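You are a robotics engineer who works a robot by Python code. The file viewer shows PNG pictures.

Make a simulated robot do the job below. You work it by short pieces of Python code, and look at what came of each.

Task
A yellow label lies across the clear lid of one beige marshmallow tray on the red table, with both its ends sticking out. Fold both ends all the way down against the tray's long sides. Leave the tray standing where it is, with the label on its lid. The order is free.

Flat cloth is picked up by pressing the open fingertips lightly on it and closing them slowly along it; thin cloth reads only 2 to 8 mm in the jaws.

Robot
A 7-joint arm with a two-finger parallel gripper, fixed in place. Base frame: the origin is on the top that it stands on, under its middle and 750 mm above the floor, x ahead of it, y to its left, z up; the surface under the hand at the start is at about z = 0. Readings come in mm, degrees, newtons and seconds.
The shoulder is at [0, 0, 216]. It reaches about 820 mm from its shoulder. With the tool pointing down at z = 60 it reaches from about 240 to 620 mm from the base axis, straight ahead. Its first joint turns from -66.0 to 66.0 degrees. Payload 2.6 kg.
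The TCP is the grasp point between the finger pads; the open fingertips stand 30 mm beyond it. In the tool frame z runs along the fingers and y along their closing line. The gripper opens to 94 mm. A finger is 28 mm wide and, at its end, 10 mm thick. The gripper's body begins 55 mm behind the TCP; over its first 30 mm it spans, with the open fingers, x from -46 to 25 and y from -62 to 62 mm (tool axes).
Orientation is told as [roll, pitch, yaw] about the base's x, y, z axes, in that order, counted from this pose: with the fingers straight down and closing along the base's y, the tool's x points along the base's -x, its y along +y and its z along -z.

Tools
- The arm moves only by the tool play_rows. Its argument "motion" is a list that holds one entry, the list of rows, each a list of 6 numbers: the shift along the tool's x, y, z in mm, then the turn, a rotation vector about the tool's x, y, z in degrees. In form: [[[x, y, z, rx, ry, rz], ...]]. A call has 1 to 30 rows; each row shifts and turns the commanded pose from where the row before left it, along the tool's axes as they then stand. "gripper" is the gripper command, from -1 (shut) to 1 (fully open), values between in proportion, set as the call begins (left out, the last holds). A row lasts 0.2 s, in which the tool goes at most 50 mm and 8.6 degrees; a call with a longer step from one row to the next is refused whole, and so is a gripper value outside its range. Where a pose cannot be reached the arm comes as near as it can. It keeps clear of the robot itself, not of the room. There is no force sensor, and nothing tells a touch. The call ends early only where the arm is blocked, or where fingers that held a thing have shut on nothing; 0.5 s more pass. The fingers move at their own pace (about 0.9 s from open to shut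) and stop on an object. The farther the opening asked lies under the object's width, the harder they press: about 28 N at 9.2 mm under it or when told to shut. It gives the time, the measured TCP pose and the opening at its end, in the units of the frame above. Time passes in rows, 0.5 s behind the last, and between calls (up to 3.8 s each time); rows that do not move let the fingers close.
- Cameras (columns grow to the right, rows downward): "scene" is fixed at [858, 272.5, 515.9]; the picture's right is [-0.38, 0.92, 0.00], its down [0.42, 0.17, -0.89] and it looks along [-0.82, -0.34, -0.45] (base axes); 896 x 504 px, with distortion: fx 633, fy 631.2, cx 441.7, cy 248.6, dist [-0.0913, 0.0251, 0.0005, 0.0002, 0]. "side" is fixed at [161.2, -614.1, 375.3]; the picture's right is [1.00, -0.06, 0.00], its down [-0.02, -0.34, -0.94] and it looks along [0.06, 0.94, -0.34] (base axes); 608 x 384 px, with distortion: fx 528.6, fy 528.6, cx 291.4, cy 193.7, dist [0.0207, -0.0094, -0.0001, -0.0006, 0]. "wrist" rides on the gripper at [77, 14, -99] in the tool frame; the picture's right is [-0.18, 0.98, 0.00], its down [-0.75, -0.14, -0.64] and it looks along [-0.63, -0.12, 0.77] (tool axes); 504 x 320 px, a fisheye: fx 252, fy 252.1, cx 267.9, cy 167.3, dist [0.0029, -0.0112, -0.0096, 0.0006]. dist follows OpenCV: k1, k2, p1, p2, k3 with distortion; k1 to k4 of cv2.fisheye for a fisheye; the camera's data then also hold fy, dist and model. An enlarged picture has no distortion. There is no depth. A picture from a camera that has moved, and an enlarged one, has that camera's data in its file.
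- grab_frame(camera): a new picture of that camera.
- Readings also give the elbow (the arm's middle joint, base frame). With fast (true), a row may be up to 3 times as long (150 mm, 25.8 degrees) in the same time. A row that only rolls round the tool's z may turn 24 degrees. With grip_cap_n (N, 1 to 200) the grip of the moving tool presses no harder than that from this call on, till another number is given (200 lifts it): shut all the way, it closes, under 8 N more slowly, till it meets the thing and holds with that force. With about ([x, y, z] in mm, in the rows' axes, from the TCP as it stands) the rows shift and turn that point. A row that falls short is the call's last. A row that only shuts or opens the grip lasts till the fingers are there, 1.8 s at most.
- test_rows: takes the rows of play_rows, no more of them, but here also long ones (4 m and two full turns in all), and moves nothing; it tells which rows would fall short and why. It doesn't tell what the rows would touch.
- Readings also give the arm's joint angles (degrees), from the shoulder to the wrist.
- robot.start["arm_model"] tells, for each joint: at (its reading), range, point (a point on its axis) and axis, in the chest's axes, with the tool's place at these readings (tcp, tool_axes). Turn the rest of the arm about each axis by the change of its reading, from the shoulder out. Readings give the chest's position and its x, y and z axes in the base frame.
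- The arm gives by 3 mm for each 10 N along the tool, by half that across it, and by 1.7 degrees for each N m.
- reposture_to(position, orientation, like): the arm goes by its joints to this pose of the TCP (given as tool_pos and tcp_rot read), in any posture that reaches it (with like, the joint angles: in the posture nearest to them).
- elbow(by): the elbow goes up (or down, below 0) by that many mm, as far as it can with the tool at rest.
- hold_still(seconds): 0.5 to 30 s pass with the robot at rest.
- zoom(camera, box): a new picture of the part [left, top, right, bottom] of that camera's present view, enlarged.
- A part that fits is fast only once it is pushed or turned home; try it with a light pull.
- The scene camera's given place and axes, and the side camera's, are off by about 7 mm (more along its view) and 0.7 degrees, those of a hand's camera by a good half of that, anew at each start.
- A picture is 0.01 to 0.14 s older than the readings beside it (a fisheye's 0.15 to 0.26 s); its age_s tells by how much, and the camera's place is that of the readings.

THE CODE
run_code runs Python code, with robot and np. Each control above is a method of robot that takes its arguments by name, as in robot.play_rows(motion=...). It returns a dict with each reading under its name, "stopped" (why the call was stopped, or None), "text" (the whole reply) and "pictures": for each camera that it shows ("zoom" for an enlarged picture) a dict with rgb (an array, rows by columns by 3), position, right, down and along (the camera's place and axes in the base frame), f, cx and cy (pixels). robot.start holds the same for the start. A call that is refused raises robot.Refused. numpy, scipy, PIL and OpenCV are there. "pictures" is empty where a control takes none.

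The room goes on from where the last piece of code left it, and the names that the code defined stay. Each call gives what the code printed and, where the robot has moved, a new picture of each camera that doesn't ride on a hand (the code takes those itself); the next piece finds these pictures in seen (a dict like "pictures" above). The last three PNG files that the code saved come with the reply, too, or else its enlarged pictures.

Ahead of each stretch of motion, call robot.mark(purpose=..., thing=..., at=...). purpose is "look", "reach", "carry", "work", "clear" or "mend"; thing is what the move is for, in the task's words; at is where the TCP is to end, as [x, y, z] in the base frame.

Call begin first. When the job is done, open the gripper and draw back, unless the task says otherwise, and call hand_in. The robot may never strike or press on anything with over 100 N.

Request:
begin()

```text
The code runs in /workdir/runs/start0.
time_s: 0.0
tool_pos: [417.8, 208.9, 292.3]
tcp_rot: [0.0, 0.0, 0.0]
width: 94.1
joint angles: [-26.3, 24.9, 0.3, 68.8, -32.9, 104.3, -6.2]
elbow: [141.3, 70.2, 483.0]
chest position: [-0.1, -0.0, 216.0]
chest axes: [[1.0, -0.0002, 0.0], [0.0002, 1.0, 0.0], [0.0, 0.0, 1.0]]
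at 0 s; pictures: scene, side
```

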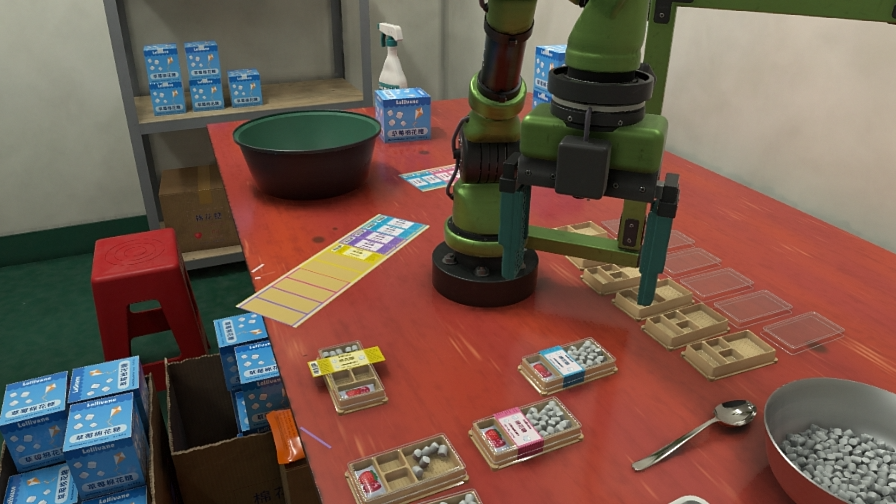

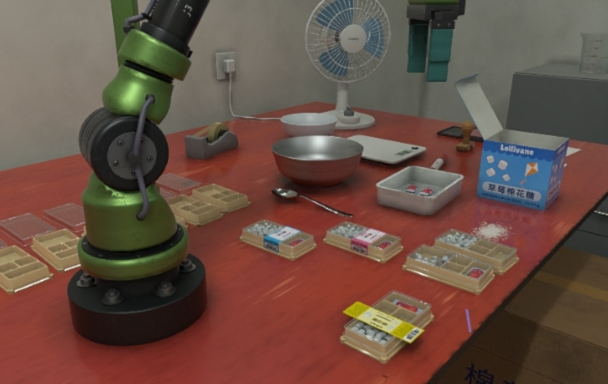

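```python
from PIL import Image
import cv2
print(robot.start.keys())
for k,v in robot.start['pictures'].items():
    print(k,{a:b for a,b in v.items() if a!='rgb'})
print(robot.start['arm_model'])
z1=robot.zoom(camera='scene',box=[290,320,410,425])
z2=robot.zoom(camera='side',box=[330,275,445,370])
for z in (z1,z2):
    p=z['pictures']['zoom'];print(p['rgb'].shape,{a:b for a,b in p.items() if a!='rgb'})
w=robot.grab_frame(camera='wrist')
print(w['text'])
Image.fromarray(z1['pictures']['zoom']['rgb']).save('a.png')
Image.fromarray(z2['pictures']['zoom']['rgb']).save('b.png')
Image.fromarray(w['pictures']['wrist']['rgb']).save('c.png')
```

```text
dict_keys(['stopped', 'text', 'time_s', 'tool_pos', 'tcp_rot', 'width', 'joint angles', 'elbow', 'chest position', 'chest axes', 'pictures', 'arm_model'])
scene {'position': array([858. , 272.5, 515.9]), 'right': array([-0.3829,  0.9238,  0.    ]), 'down': array([ 0.4196,  0.1739, -0.8909]), 'along': array([-0.823 , -0.3411, -0.4543]), 'f': 633.0, 'cx': 441.7, 'cy': 248.6, 'fy': 631.2, 'dist': array([-0.0913,  0.0251,  0.0005,  0.0002,  0.    ]), 'model': 'radial', 'age_s': 0.055}
wrist {'position': array([340.6, 222.7, 392.7]), 'right': array([ 1.840e-01,  9.829e-01, -5.000e-04]), 'down': array([ 0.754 , -0.1408,  0.6417]), 'along': array([ 0.6306, -0.1185, -0.767 ]), 'f': 252.0, 'cx': 267.9, 'cy': 167.3, 'fy': 252.1, 'dist': array([ 0.0029, -0.0112, -0.0096,  0.0006]), 'model': 'fisheye', 'age_s': 0.235}
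side {'position': array([ 161.2, -614.1,  375.3]), 'right': array([ 0.9983, -0.0589,  0.    ]), 'down': array([-0.0203, -0.3433, -0.939 ]), 'along': array([ 0.0553,  0.9374, -0.3439]), 'f': 528.6, 'cx': 291.4, 'cy': 193.7, 'fy': 528.6, 'dist': array([ 0.0207, -0.0094, -0.0001, -0.0006,  0.    ]), 'model': 'radial', 'age_s': 0.041}
{'at': [-26.31, 24.94, 0.3, 68.78, -32.9, 104.3, -6.17], 'range': [[-64.0, 64.0], [-84.0, 118.0], [-147.0, 147.0], [2.0, 147.0], [-164.0, 164.0], [-164.0, 164.0], [-172.0, 172.0]], 'point': [[0.0, 0.0, -116.0], [0.0, 0.0, 0.0], [35.1, 17.4, 84.3], [139.7, 69.2, 269.4], [229.8, 114.3, 290.7], [418.0, 208.4, 277.0], [418.0, 208.4, 212.0]], 'axis': [[0.0, 0.0, -1.0], [-0.4432, 0.8964, 0.0], [0.3779, 0.1868, 0.9068], [-0.4474, 0.8943, 0.0022], [0.8924, 0.4466, -0.0648], [0.0933, 0.8609, -0.5001], [0.0001, 0.0001, -1.0]], 'slides': [False, False, False, False, False, False, False], 'tcp': [418.0, 208.4, 77.0], 'tool_axes': [[-1.0, 0.0002, -0.0001], [0.0002, 1.0, 0.0001], [0.0001, 0.0001, -1.0]]}
(506, 896, 3) {'position': array([858. , 272.5, 515.9]), 'right': array([-0.3829,  0.9238,  0.    ]), 'down': array([ 0.4196,  0.1739, -0.8909]), 'along': array([-0.823 , -0.3411, -0.4543]), 'f': 2982.0, 'cx': 884.5, 'cy': -337.7, 'age_s': 0.055}
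(384, 608, 3) {'position': array([ 161.2, -614.1,  375.3]), 'right': array([ 0.9983, -0.0589,  0.    ]), 'down': array([-0.0203, -0.3433, -0.939 ]), 'along': array([ 0.0553,  0.9374, -0.3439]), 'f': 2141.4, 'cx': -84.7, 'cy': -328.7, 'age_s': 0.041}
taken
at 0 s; pictures: a.png, b.png, c.png
```

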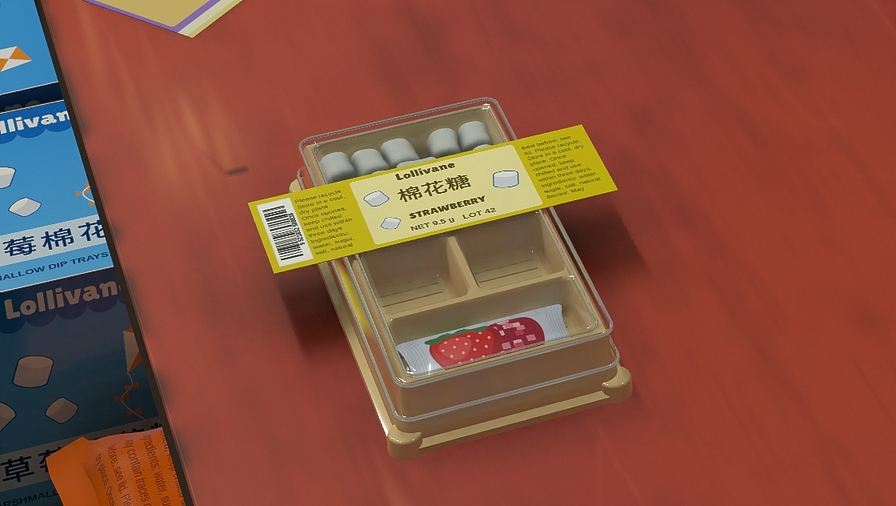

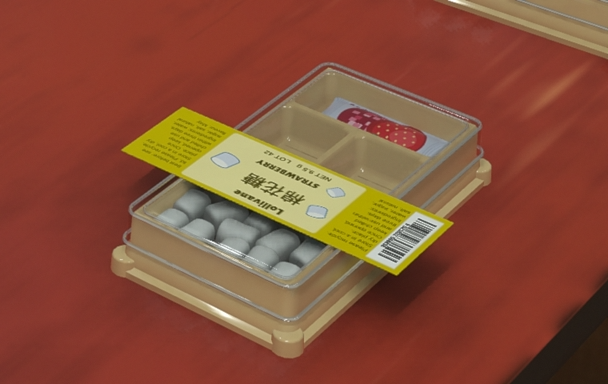

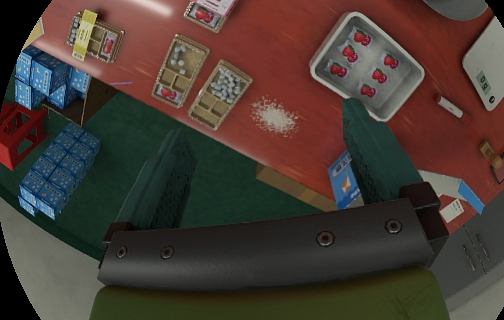

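```python
def ray(p,u,v):
    if p.get('model')=='fisheye':
        K=np.array([[p['f'],0,p['cx']],[0,p['fy'],p['cy']],[0,0,1]])
        x,y=cv2.fisheye.undistortPoints(np.array([[[u,v]]],float),K,np.array(p['dist']))[0,0]
    elif 'dist' in p:
        K=np.array([[p['f'],0,p['cx']],[0,p['fy'],p['cy']],[0,0,1]])
        x,y=cv2.undistortPoints(np.array([[[u,v]]],float),K,np.array(p['dist']))[0,0]
    else:
        x,y=(u-p['cx'])/p['f'],(v-p['cy'])/p['f']
    d=x*np.array(p['right'])+y*np.array(p['down'])+np.array(p['along'])
    return np.array(p['position'],float),d/np.linalg.norm(d)
def tri(rays):
    A=np.zeros((3,3));b=np.zeros(3)
    for o,d in rays:
        M=np.eye(3)-np.outer(d,d);A+=M;b+=M@o
    X=np.linalg.solve(A,b)
    return X,[round(float(np.linalg.norm(np.cross(X-o,d))),1) for o,d in rays]
def onz(p,u,v,z):
    o,d=ray(p,u,v);return o+d*(z-o[2])/d[2]
S=z1['pictures']['zoom'];D=z2['pictures']['zoom']
pts={'lab bar far':((248,203),(396,275)),'lab bar near':((273,273),(453,222)),
'lab txt far':((582,124),(121,150)),'lab txt near':((618,189),(183,107)),
'lid far-left':((303,140),(297,289)),'lid far-right':((494,98),(129,208)),'lid near right':((612,331),(328,63)),'lid near left':((399,387),(481,123)),
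'foot nl':((403,440),(483,166))}
np.set_printoptions(precision=1,suppress=True)
for k,(a,b) in pts.items():
    print(k,*tri([ray(S,*a),ray(D,*b)]))
z3=robot.zoom(camera='scene',box=[460,325,630,475])
z4=robot.zoom(camera='side',box=[230,205,410,275])
z5=robot.zoom(camera='wrist',box=[50,0,140,75])
for z,n in ((z3,'a'),(z4,'b'),(z5,'c')):
    Image.fromarray(z['pictures']['zoom']['rgb']).save(n+'.png')
```

```text
lab bar far [ 321.5 -134.3   21.1] [1.7, 1.7]
lab bar near [ 344.2 -111.5   21.2] [1.9, 1.9]
lab txt far [255.6 -68.3  20.9] [1.0, 1.0]
lab txt near [278.3 -45.4  20.8] [1.0, 1.0]
lid far-left [ 292.6 -136.8   20.6] [0.3, 0.3]
lid far-right [253.6 -97.5  20.5] [1.0, 1.0]
lid near right [330.1 -20.5  19.7] [1.2, 1.2]
lid near left [368.7 -59.2  19.8] [2.0, 2.0]
foot nl [370.6 -58.5   4.3] [1.6, 1.6]
at 0 s; pictures: a.png, b.png, c.png
```

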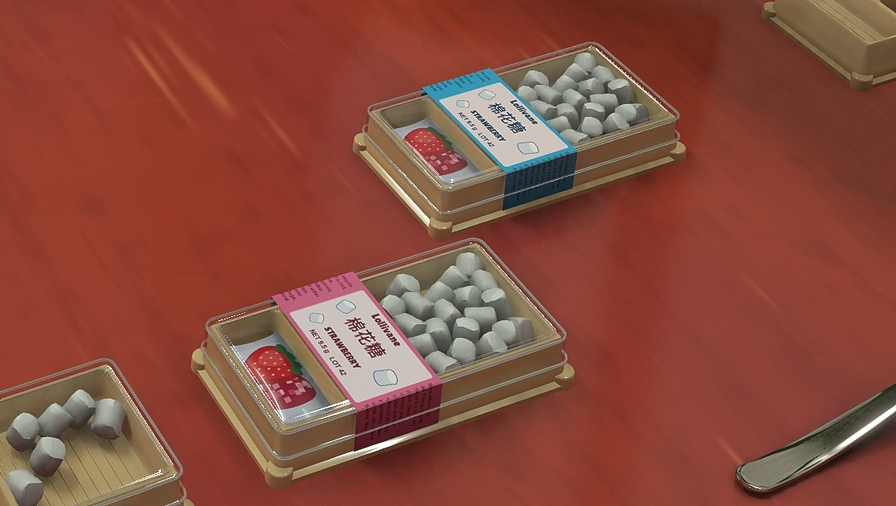

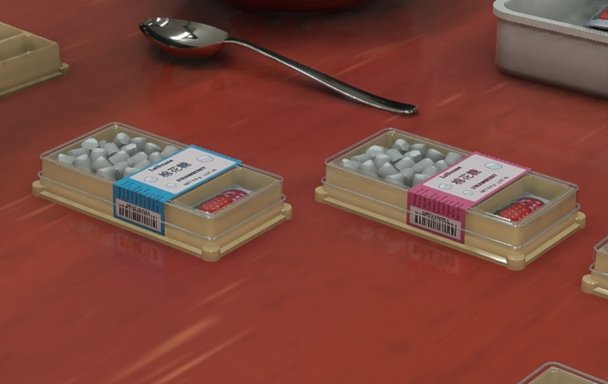

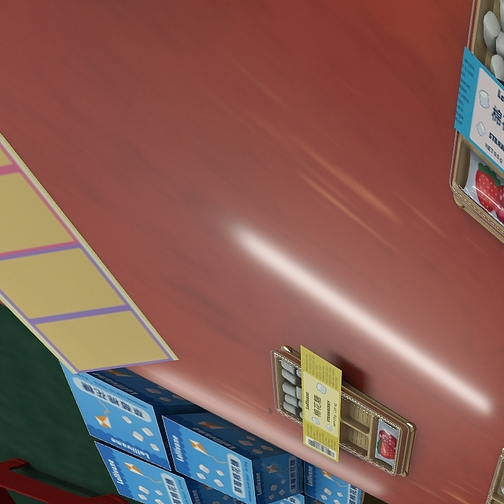

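```python
z6=robot.zoom(camera='scene',box=[480,150,700,320])
z7=robot.zoom(camera='side',box=[385,0,485,95])
z8=robot.zoom(camera='wrist',box=[90,60,450,280])
for z,n in ((z6,'a'),(z7,'b'),(z8,'c')):
    p=z['pictures']['zoom'];print(p['rgb'].shape,{a:b for a,b in p.items() if a!='rgb'})
    Image.fromarray(p['rgb']).save(n+'.png')
p=z5['pictures']['zoom'];print({a:b for a,b in p.items() if a!='rgb'})
for uv in [(301,346),(341,370),(338,461),(306,450)]:
    print(onz(p,*uv,21))
```

```text
(506, 896, 3) {'position': array([858. , 272.5, 515.9]), 'right': array([-0.4,  0.9,  0. ]), 'down': array([ 0.4,  0.2, -0.9]), 'along': array([-0.8, -0.3, -0.5]), 'f': 1846.2, 'cx': 8.7, 'cy': 293.4, 'age_s': 0.055}
(384, 608, 3) {'position': array([ 161.2, -614.1,  375.3]), 'right': array([ 1. , -0.1,  0. ]), 'down': array([-0. , -0.3, -0.9]), 'along': array([ 0.1,  0.9, -0.3]), 'f': 2143.2, 'cx': -276.8, 'cy': 782.8, 'age_s': 0.041}
(504, 504, 3) {'position': array([340.6, 222.7, 392.7]), 'right': array([ 0.2,  1. , -0. ]), 'down': array([ 0.8, -0.1,  0.6]), 'along': array([ 0.6, -0.1, -0.8]), 'f': 261.8, 'cx': 247.2, 'cy': 247.2, 'age_s': 0.235}
{'position': array([340.6, 222.7, 392.7]), 'right': array([ 0.2,  1. , -0. ]), 'down': array([ 0.8, -0.1,  0.6]), 'along': array([ 0.6, -0.1, -0.8]), 'f': 292.9, 'cx': 627.9, 'cy': 627.9, 'age_s': 0.235}
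[259.9 -67.3  21. ]
[281.  -44.5  21. ]
[ 346.8 -109.3   21. ]
[ 331.1 -135.2   21. ]
at 0 s; pictures: a.png, b.png, c.png
```

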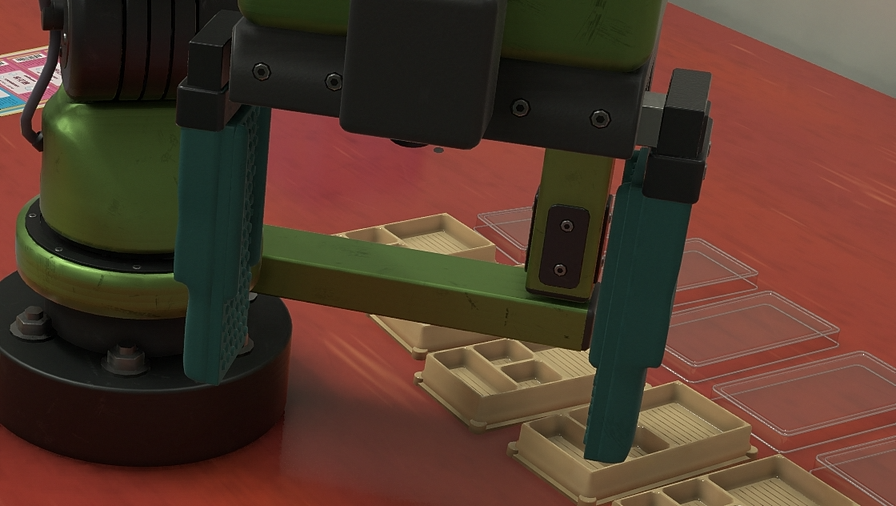

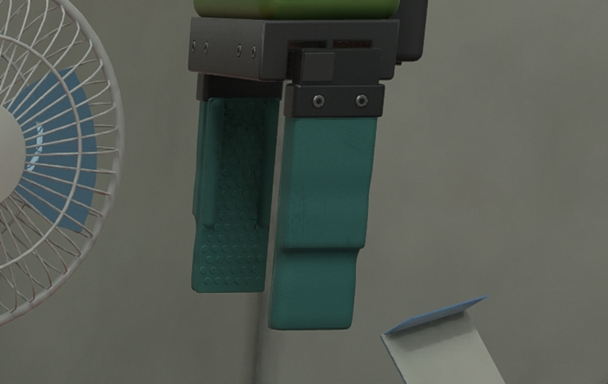

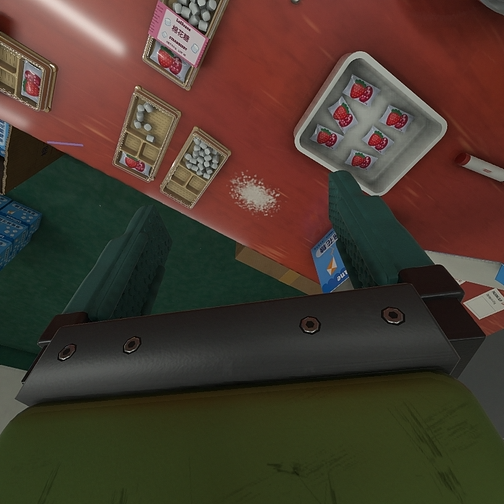

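```python
from scipy.spatial.transform import Rotation as Rot
def proj(p,X):
    d=np.array(X,float)-p['position']
    x,y,z=d@p['right'],d@p['down'],d@p['along']
    return np.array([p['f']*x/z+p['cx'],p['f']*y/z+p['cy']])
R0=np.diag([-1.,1,-1])
def Rof(rpy): return Rot.from_euler('xyz',rpy,degrees=True).as_matrix()@R0
def tips(pos,rpy,w):
    R=Rof(rpy);out=[]
    for s in (-1,1):
        out.append([np.array(pos)+R@np.array([x,s*(w/2+t),30]) for x,t in((-14,0),(14,0),(14,10),(-14,10))])
    return out
def draw(p,polys,name,col=(255,0,255)):
    im=p['rgb'].copy()
    im=cv2.resize(im,None,fx=2,fy=2,interpolation=cv2.INTER_CUBIC)
    for P in polys:
        q=np.array([(proj(p,X)+.5)*2-.5 for X in P])
        cv2.polylines(im,[np.round(q*16).astype(np.int32)],True,col,1,cv2.LINE_AA,4)
    Image.fromarray(im).save(name)
st=robot.start
T=tips(st['tool_pos'],st['tcp_rot'],st['width'])
for z,n in ((z6,'a'),(z7,'b'),(z8,'c')):
    draw(z['pictures']['zoom'],T,n+'.png')
def rows_path(poses):
    rows=[]
    for (p0,Ra),(p1,Rb) in zip(poses[:-1],poses[1:]):
        rows.append([float(v) for v in np.r_[Ra.T@(np.array(p1)-np.array(p0)),Rot.from_matrix(Ra.T@Rb).as_rotvec(degrees=True)]])
    return rows
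p0=np.array(st['tool_pos']);p3=np.array([300,-90,90.]);p1=p0+np.array([-45,115*-1,-30]);p2=p3+np.array([0,0,90])
N=16
poses=[]
for i in range(N+1):
    t=i/N;s=t*t*(3-2*t)
    P=(1-s)**3*p0+3*(1-s)**2*s*p1+3*(1-s)*s*s*p2+s**3*p3
    poses.append((P,Rof([0,0,45*s])))
rows=rows_path(poses);print(np.array(rows))
print(robot.test_rows(motion=[rows+[[0,0,55,0,0,0]]])['text'])
```

```text
[[  1.5  -3.9   1.    0.    0.   -0.5]
 [  4.5 -11.2   3.1   0.    0.   -1.4]
 [  7.8 -18.    5.5   0.    0.   -2.2]
 [ 11.4 -23.8   8.1   0.    0.   -2.9]
 [ 15.4 -28.3  11.    0.    0.   -3.4]
 [ 19.2 -30.9  14.    0.    0.   -3.8]
 [ 22.4 -31.1  16.8   0.    0.   -4.1]
 [ 24.1 -28.9  19.1   0.    0.   -4.2]
 [ 24.  -24.8  20.7   0.    0.   -4.2]
 [ 21.7 -19.4  21.3   0.    0.   -4.1]
 [ 17.6 -13.6  20.9   0.    0.   -3.8]
 [ 12.5  -8.4  19.4   0.    0.   -3.4]
 [  7.4  -4.4  16.8   0.    0.   -2.9]
 [  3.3  -1.7  13.1   0.    0.   -2.2]
 [  0.9  -0.4   8.5   0.    0.   -1.4]
 [  0.1  -0.    3.    0.    0.   -0.5]]
every row is in reach
at 0 s; pictures: scene, side, a.png, b.png, c.png
```

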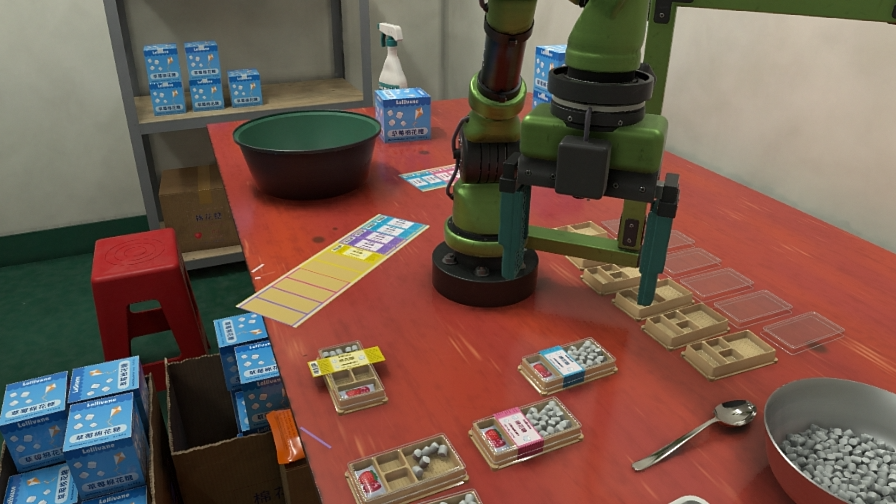

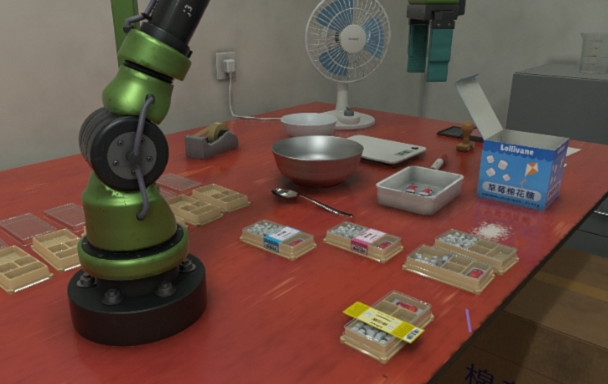

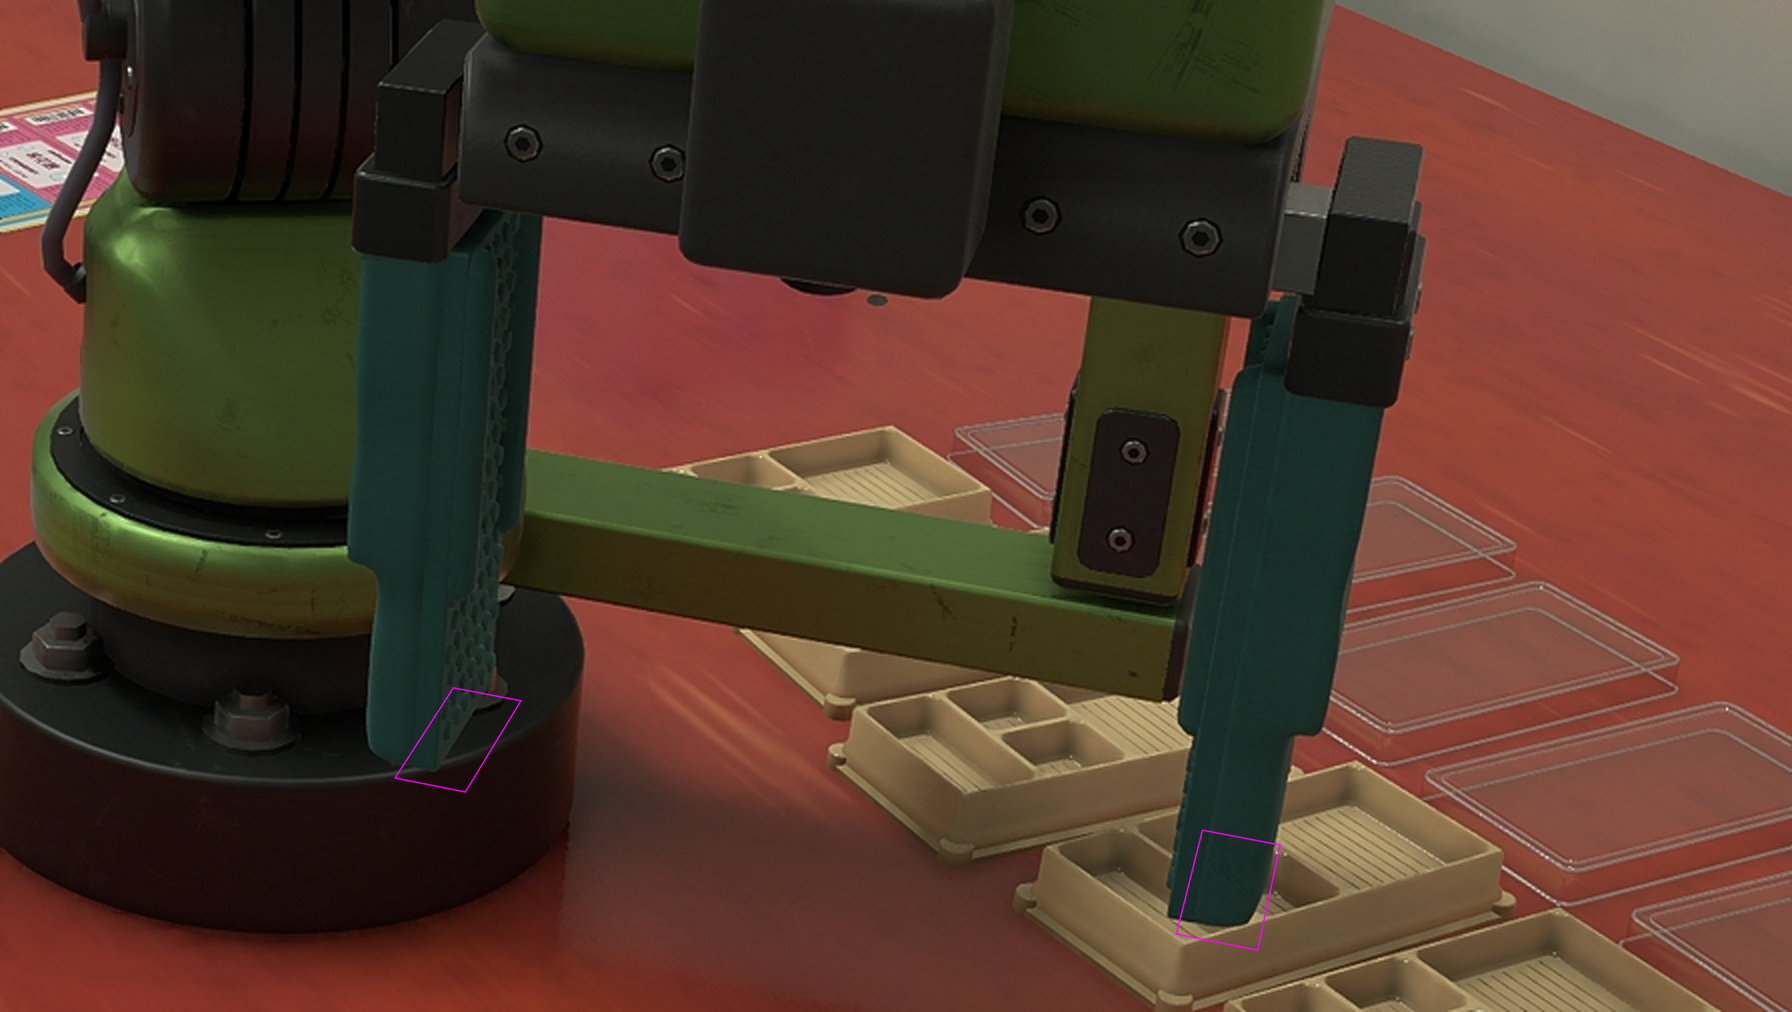

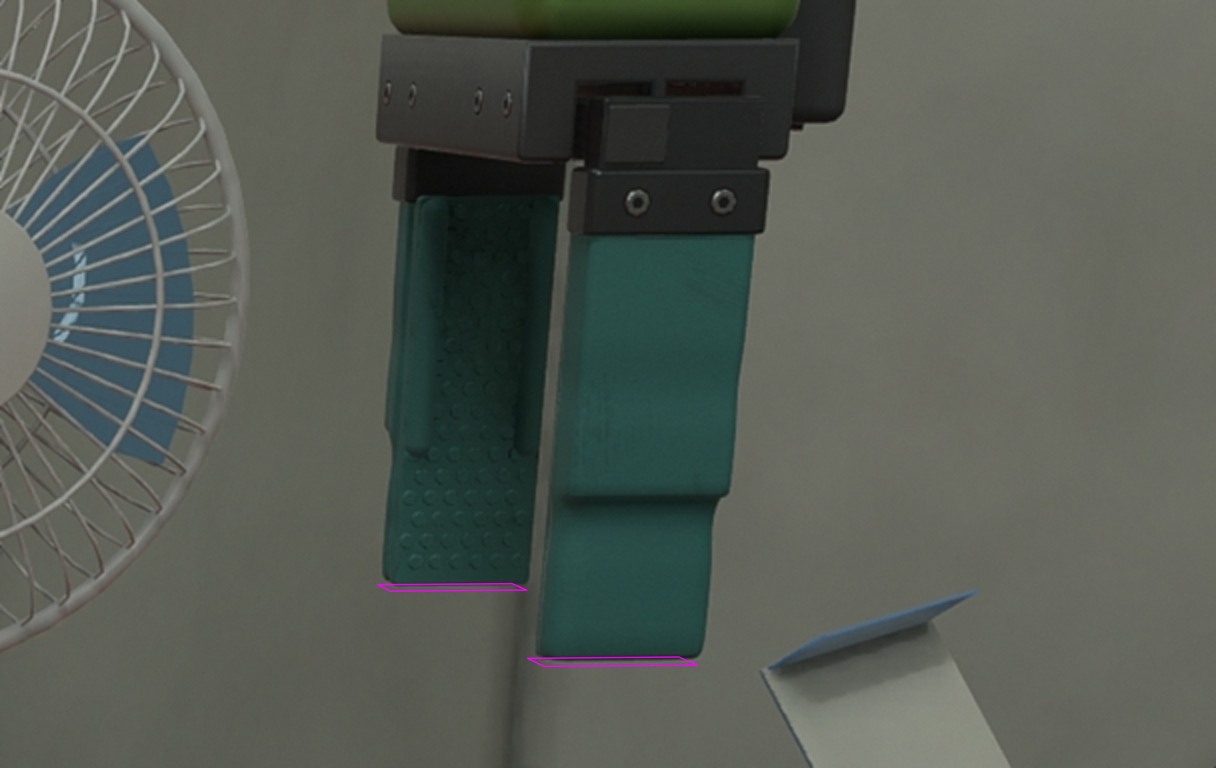

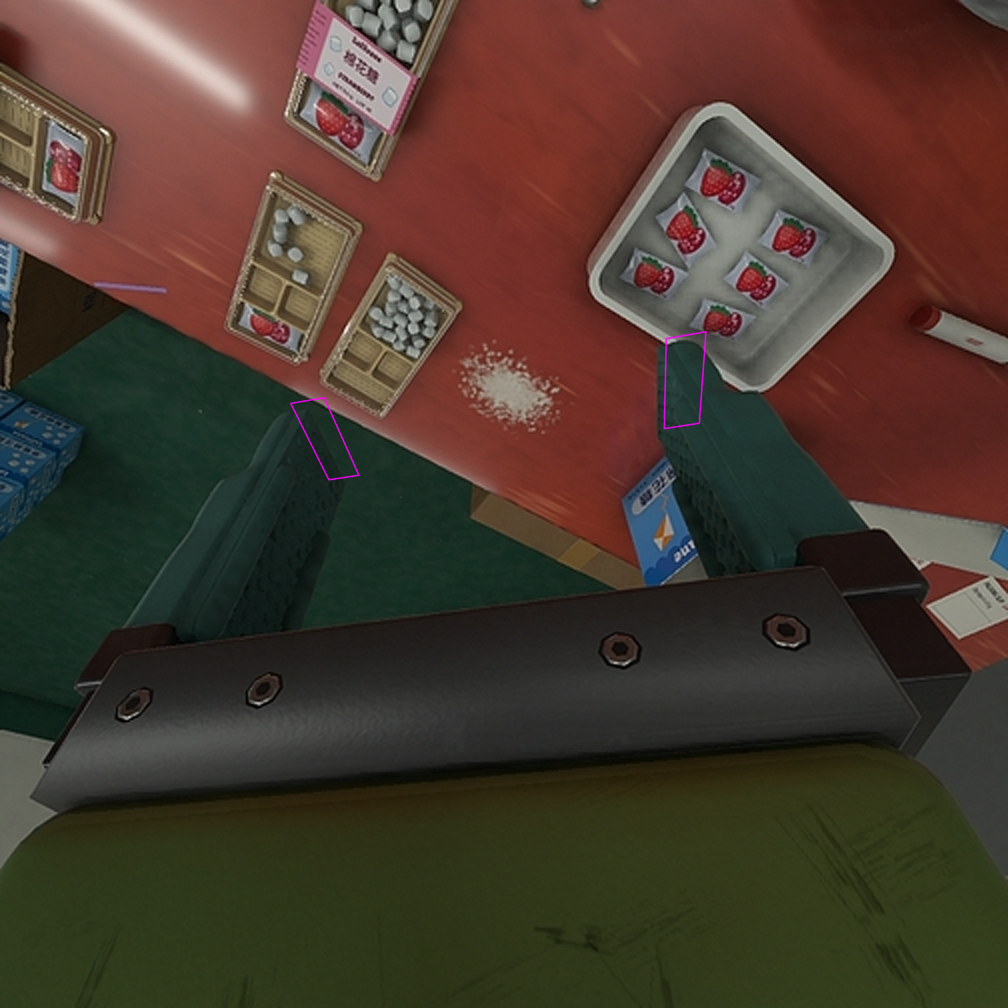

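```python
refS=robot.zoom(camera='scene',box=[300,335,400,419])['pictures']['zoom']
refD=robot.zoom(camera='side',box=[337,288,438,364])['pictures']['zoom']
p3=np.array([300.5,-89.5,72.]);p2=p3+np.array([0,0,90])
poses=[]
N=15
for i in range(N+1):
    t=i/N;s=t*t*(3-2*t)
    P=(1-s)**3*p0+3*(1-s)**2*s*p1+3*(1-s)*s*s*p2+s**3*p3
    poses.append((P,Rof([0,0,45*s])))
rows=rows_path(poses)
robot.mark(purpose='reach',thing='yellow label on the marshmallow tray',at=[float(v) for v in p3])
r=robot.play_rows(motion=[rows],gripper=66/47-1)
print(r['text'])
a=robot.zoom(camera='scene',box=[290,315,410,420])['pictures']['zoom']
b=robot.zoom(camera='side',box=[330,270,445,365])['pictures']['zoom']
c=robot.zoom(camera='wrist',box=[170,30,370,230])['pictures']['zoom']
T=tips(r['tool_pos'],r['tcp_rot'],r['width'])
for p,n in ((a,'a'),(b,'b'),(c,'c')):
    draw(p,T,n+'.png')
```

```text
time_s: 3.5
tool_pos: [299.2, -90.1, 73.6]
tcp_rot: [0.0, -0.1, 44.8]
width: 66.2
joint angles: [7.7, 15.5, -9.9, 128.9, -6.0, 41.7, -76.6]
elbow: [105.9, -16.5, 509.0]
joints allow a turn about the tool's z of: [360.0, -120.0]
chest position: [-0.1, -0.0, 216.0]
chest axes: [[1.0, 0.0, 0.0], [0.0, 1.0, 0.0], [0.0, 0.0, 1.0]]
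at 4 s; pictures: scene, side, a.png, b.png, c.png
```

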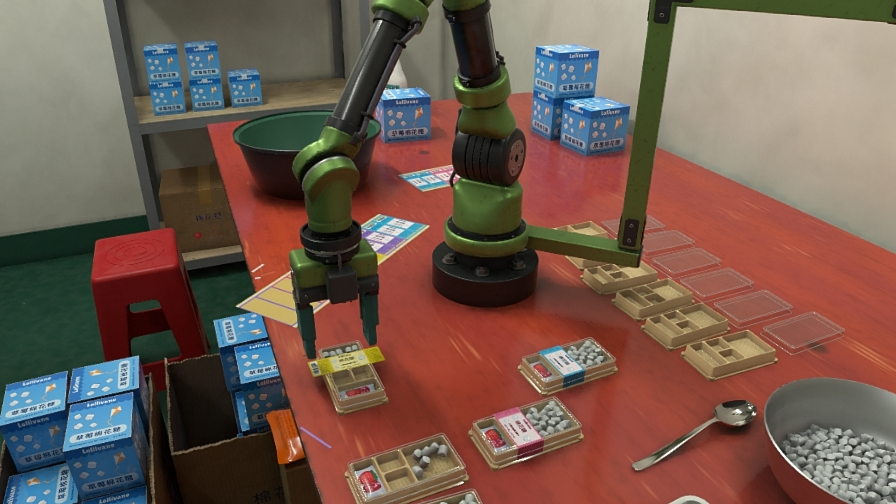

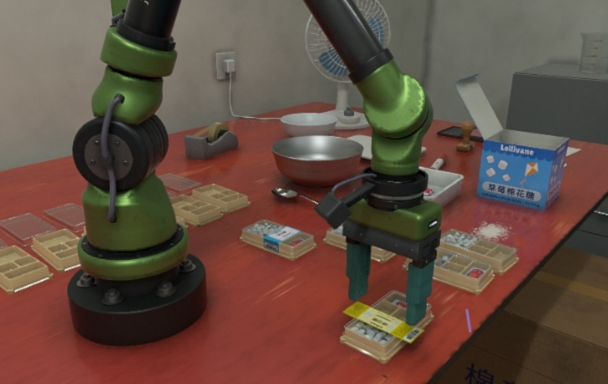

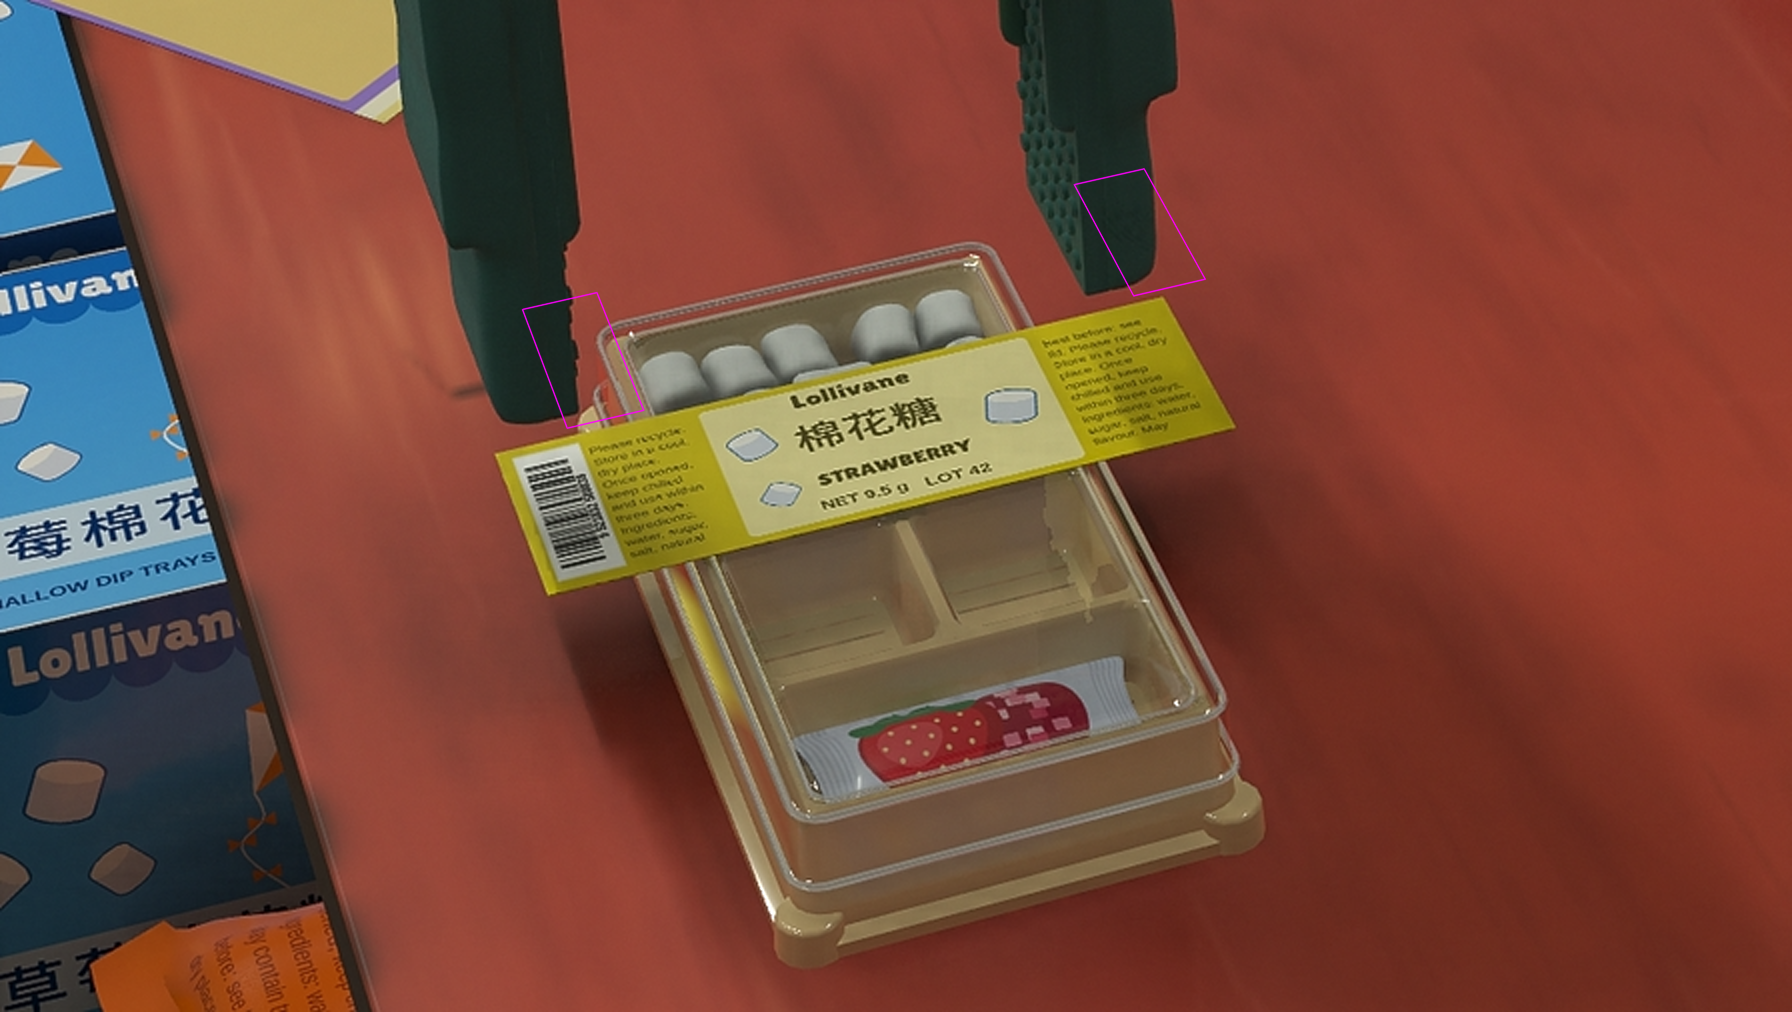

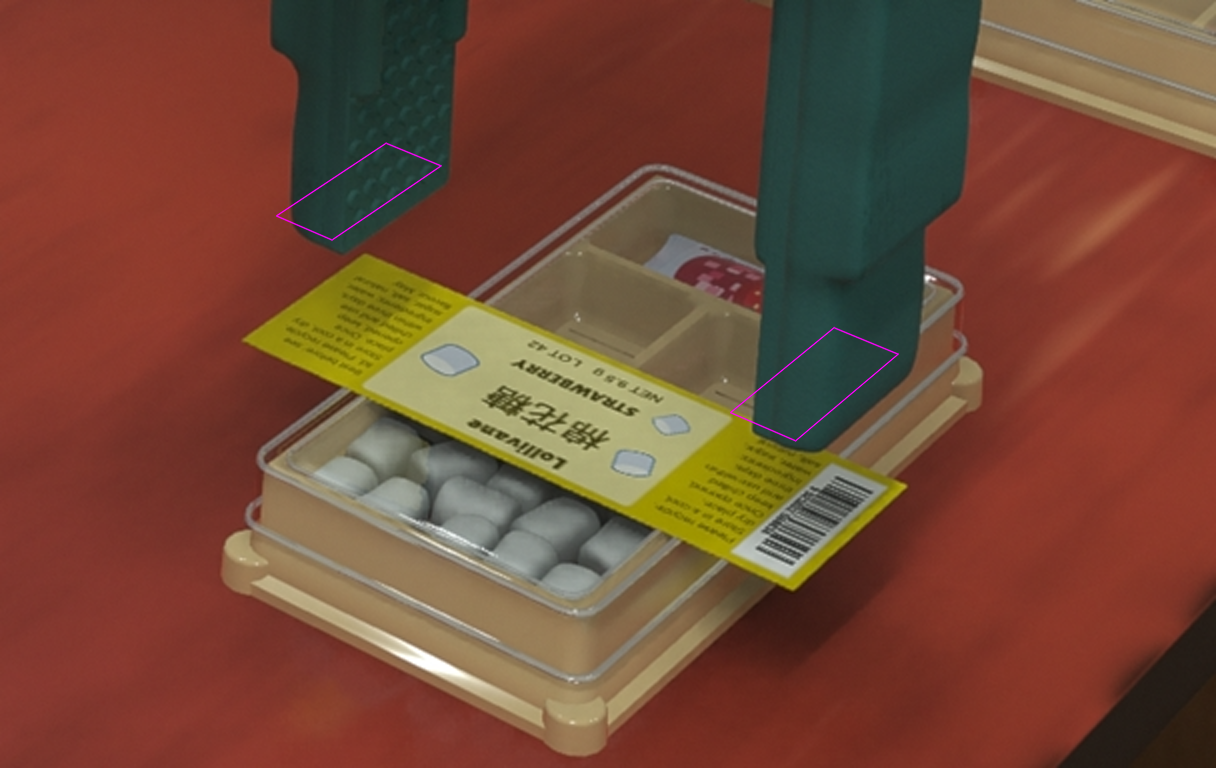

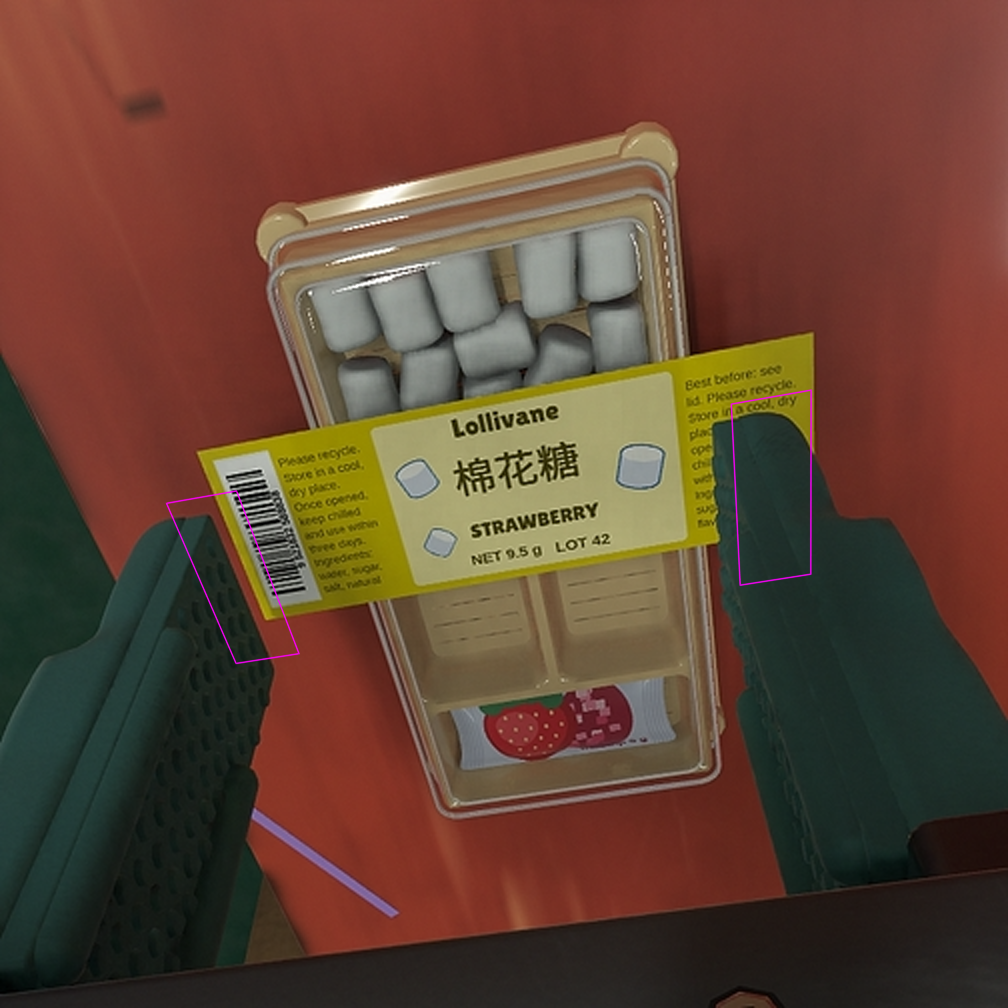

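```python
from scipy.optimize import least_squares
h=lambda u,v:((u+.5)/2-.5,(v+.5)/2-.5)
Pn=np.array(r['tool_pos']);Rn=Rof(r['tcp_rot'])
def fp(st_,x,s,t=1.0): return np.array(st_['tool_pos'])+Rof(st_['tcp_rot'])@np.array([x,s*(st_['width']/2+t),30])
Z6,Z7,Z8,Z5=[z['pictures']['zoom'] for z in (z6,z7,z8,z5)]
fixed=[(0,a,fp(r,-13.5,-1),h(577,413)),(0,a,fp(r,-13.5,1),h(1087,296)),(0,a,fp(r,13.5,1),h(1028,187)),
(1,b,fp(r,13.5,1),h(342,254)),(1,b,fp(r,-13.5,1),h(449,181)),(1,b,fp(r,13.5,-1),h(753,429)),
(2,c,fp(r,13.5,-1),h(209,514)),(2,c,fp(r,13.5,1),h(714,423)),(2,c,fp(r,-13.5,-1),h(272,672)),
(0,Z6,fp(st,-13.5,-1),h(436,772)),(0,Z6,fp(st,-13.5,1),h(1169,917)),
(1,Z7,fp(st,-13.5,1),h(528,584)),(1,Z7,fp(st,13.5,1),h(394,585)),(1,Z7,fp(st,13.5,-1),h(537,653)),
(2,Z8,fp(st,13.5,1),h(658,348))]
free={'L0':[(0,a,h(495,454)),(1,b,h(793,590)),(2,c,h(197,451))],
'L1':[(0,a,h(548,595)),(1,b,h(907,485)),(2,c,h(266,620))],
'L2':[(0,a,h(1236,427)),(1,b,h(365,253))],
'L3':[(0,a,h(1164,297)),(1,b,h(243,340)),(2,c,h(813,333))],
# rounded lid corners (outer rim, mid-arc)
'C0':[(0,a,h(604,331)),(1,b,h(577,613)),(2,c,h(274,273))],
'C1':[(0,a,h(797,818)),(1,b,h(960,289)),(2,c,h(447,812))],
'C2':[(0,a,h(1221,709)),(1,b,h(657,167)),(2,c,h(715,778))],
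'C3':[(0,a,h(984,246)),(1,b,h(261,459)),(2,c,h(661,194))],
'F0':[(1,b,h(576,712)),(2,c,h(284,229))],
'F1':[(0,a,h(808,918)),(1,b,h(958,368))],
'F3':[(1,b,h(251,547)),(2,c,h(649,151))],
'M':[(0,a,h(1011,405)),(1,b,h(450,359)),(2,c,h(640,466))],
'M2':[(0,a,h(752,445)),(1,b,h(634,464)),(2,c,h(418,479))],
'M3':[(0,a,h(781,494)),(1,b,h(672,425)),(2,c,h(441,543))]}
def adj(p,e,ci):
    q=dict(p);C=np.array([p['right'],p['down'],p['along']]).T
    q['position']=p['position']+C@e[:3]
    C2=C@Rot.from_rotvec(e[3:],degrees=True).as_matrix()
    q['right'],q['down'],q['along']=C2.T
    return q
keys=list(free)
X0=np.array([tri([ray(p,*uv) for _,p,uv in free[k]])[0] for k in keys])
sig=np.array([[5,5,8,.5,.5,.5]]*2+[[3,3,4,.3,.3,.3]])
def res(x):
    E=x[:18].reshape(3,6);X=x[18:].reshape(-1,3);o=list((E/sig).ravel())
    for ci,p,P,uv in fixed:
        mm=np.linalg.norm(P-p['position'])/p['f']
        s_=0.4 if (p is a or p is b or ci==2) else 1.2
        o+=list((proj(adj(p,E[ci],ci),P)-uv)*mm/s_)
    for k,P in zip(keys,X):
        for ci,p,uv in free[k]:
            mm=np.linalg.norm(P-p['position'])/p['f']
            o+=list((proj(adj(p,E[ci],ci),P)-uv)*mm/(0.2 if k[0] in 'LM' else 0.6))
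    return np.array(o)
sol=least_squares(res,np.r_[np.zeros(18),X0.ravel()])
E=sol.x[:18].reshape(3,6);X=dict(zip(keys,sol.x[18:].reshape(-1,3)))
np.set_printoptions(precision=2,suppress=True)
print(E,sol.cost,np.abs(sol.fun).max())
for k in keys: print(k,X[k],Rn.T@(X[k]-Pn))
Lc=np.mean([X['L%d'%i] for i in range(4)],0);Cc=np.mean([X['C%d'%i] for i in range(4)],0)
print(Lc,Rn.T@(Lc-Pn),Cc,Rn.T@(Cc-Pn))
d=X['C1']-X['C0']+X['C2']-X['C3'];print(np.degrees(np.arctan2(d[1],d[0])))
d=X['L3']-X['L0']+X['L2']-X['L1'];print(np.degrees(np.arctan2(d[1],d[0]))-90)
# lid edges at label, wrist
cw=adj(c,E[2],2)
for uv in [(309,428),(689,356),(369,603),(708,543)]:
    print(Rn.T@(onz(cw,*h(*uv),Lc[2]-0.7)-Pn))
# table: purple straw end, dark speck
print(tri([ray(adj(a,E[0],0),*h(470,388)),ray(cw,*h(143,105))]))
```

```text
[[ 2.67  5.12  8.66  0.31  0.21 -0.12]
 [-0.12 -5.27  2.23 -0.25 -0.09  0.41]
 [ 2.94 -1.93 -0.07  0.17 -0.05  0.34]] 12.3522778612579 1.2441088469501886
L0 [ 319.12 -128.24   20.74] [ 12.83 -41.11  52.84]
L1 [ 341.81 -105.45   20.77] [-19.33 -40.91  52.87]
L2 [276.   -39.82  20.91] [-18.88  52.03  52.73]
L3 [253.45 -62.59  20.92] [13.17 51.76 52.65]
C0 [ 288.92 -130.33   20.03] [ 35.74 -21.3   53.51]
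C1 [365.56 -54.18  19.54] [-72.3  -21.27  54.19]
C2 [327.86 -15.58  19.94] [-72.75  32.68  53.79]
C3 [251.41 -92.17  20.21] [35.46 32.21 53.33]
F0 [ 288.64 -131.66    4.67] [ 36.9  -22.05  68.86]
F1 [366.66 -53.52   4.84] [-73.52 -21.57  68.89]
F3 [249.9  -93.75   6.54] [37.67 32.15 66.99]
M [283.37 -70.05  21.  ] [-2.8  25.38 52.61]
M2 [304.4  -97.66  20.79] [ 1.73 -9.03 52.81]
M3 [312.16 -88.57  20.84] [-10.18  -8.04  52.78]
[297.59 -84.02  20.83] [-3.05  5.44 52.77] [308.44 -73.06  19.93] [-18.46   5.58  53.7 ]
44.93375569145177
45.04343770691139
[ 12.88 -23.26  53.44]
[12.96 34.15 53.44]
[-19.81 -22.79  53.5 ]
[-19.13  34.83  53.5 ]
(array([ 285.62, -156.03,    0.7 ]), [0.4, 0.4])
at 4 s; pictures: none, as the robot has not moved
```

```python
tgt=np.array([297.5,-84.0,36.6])
dz=[3,5.5,5.5,5,4,3.5,3.5,3,2.5,1.5]
fr=[.2,.6,.9,1,1,1,1,1,1,1]
poses=[(Pn,Rof([0,0,45]))];zc=Pn[2]
for d_,f_ in zip(dz,fr):
    zc-=d_
    P=Pn+(tgt-Pn)*f_;P[2]=zc
    poses.append((P,Rof([0,0,45])))
rows=rows_path(poses);print(poses[-1][0])
robot.mark(purpose='work',thing="both ends of the yellow label",at=[float(v) for v in tgt])
r2=robot.play_rows(motion=[rows])
print(r2['text'])
def look():
    a=robot.zoom(camera='scene',box=[300,330,400,418])['pictures']['zoom']
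    b=robot.zoom(camera='side',box=[337,285,438,364])['pictures']['zoom']
    c=robot.zoom(camera='wrist',box=[180,40,360,220])['pictures']['zoom']
    for p,n in ((a,'a'),(b,'b'),(c,'c')): draw(p,[],n+'.png')
    return a,b,c
a2,b2,c2=look()
```

```text
[297.5 -84.   36.6]
time_s: 5.8
tool_pos: [298.4, -84.6, 35.9]
tcp_rot: [0.0, -0.1, 44.8]
width: 66.2
joint angles: [8.3, 21.3, -8.3, 130.4, -1.9, 33.2, -75.0]
elbow: [138.4, -25.2, 495.0]
joints allow a turn about the tool's z of: [360.0, -140.0]
chest position: [-0.1, -0.0, 216.0]
chest axes: [[1.0, 0.0, 0.0], [0.0, 1.0, 0.0], [0.0, 0.0, 1.0]]
at 6 s; pictures: scene, side, a.png, b.png, c.png
```

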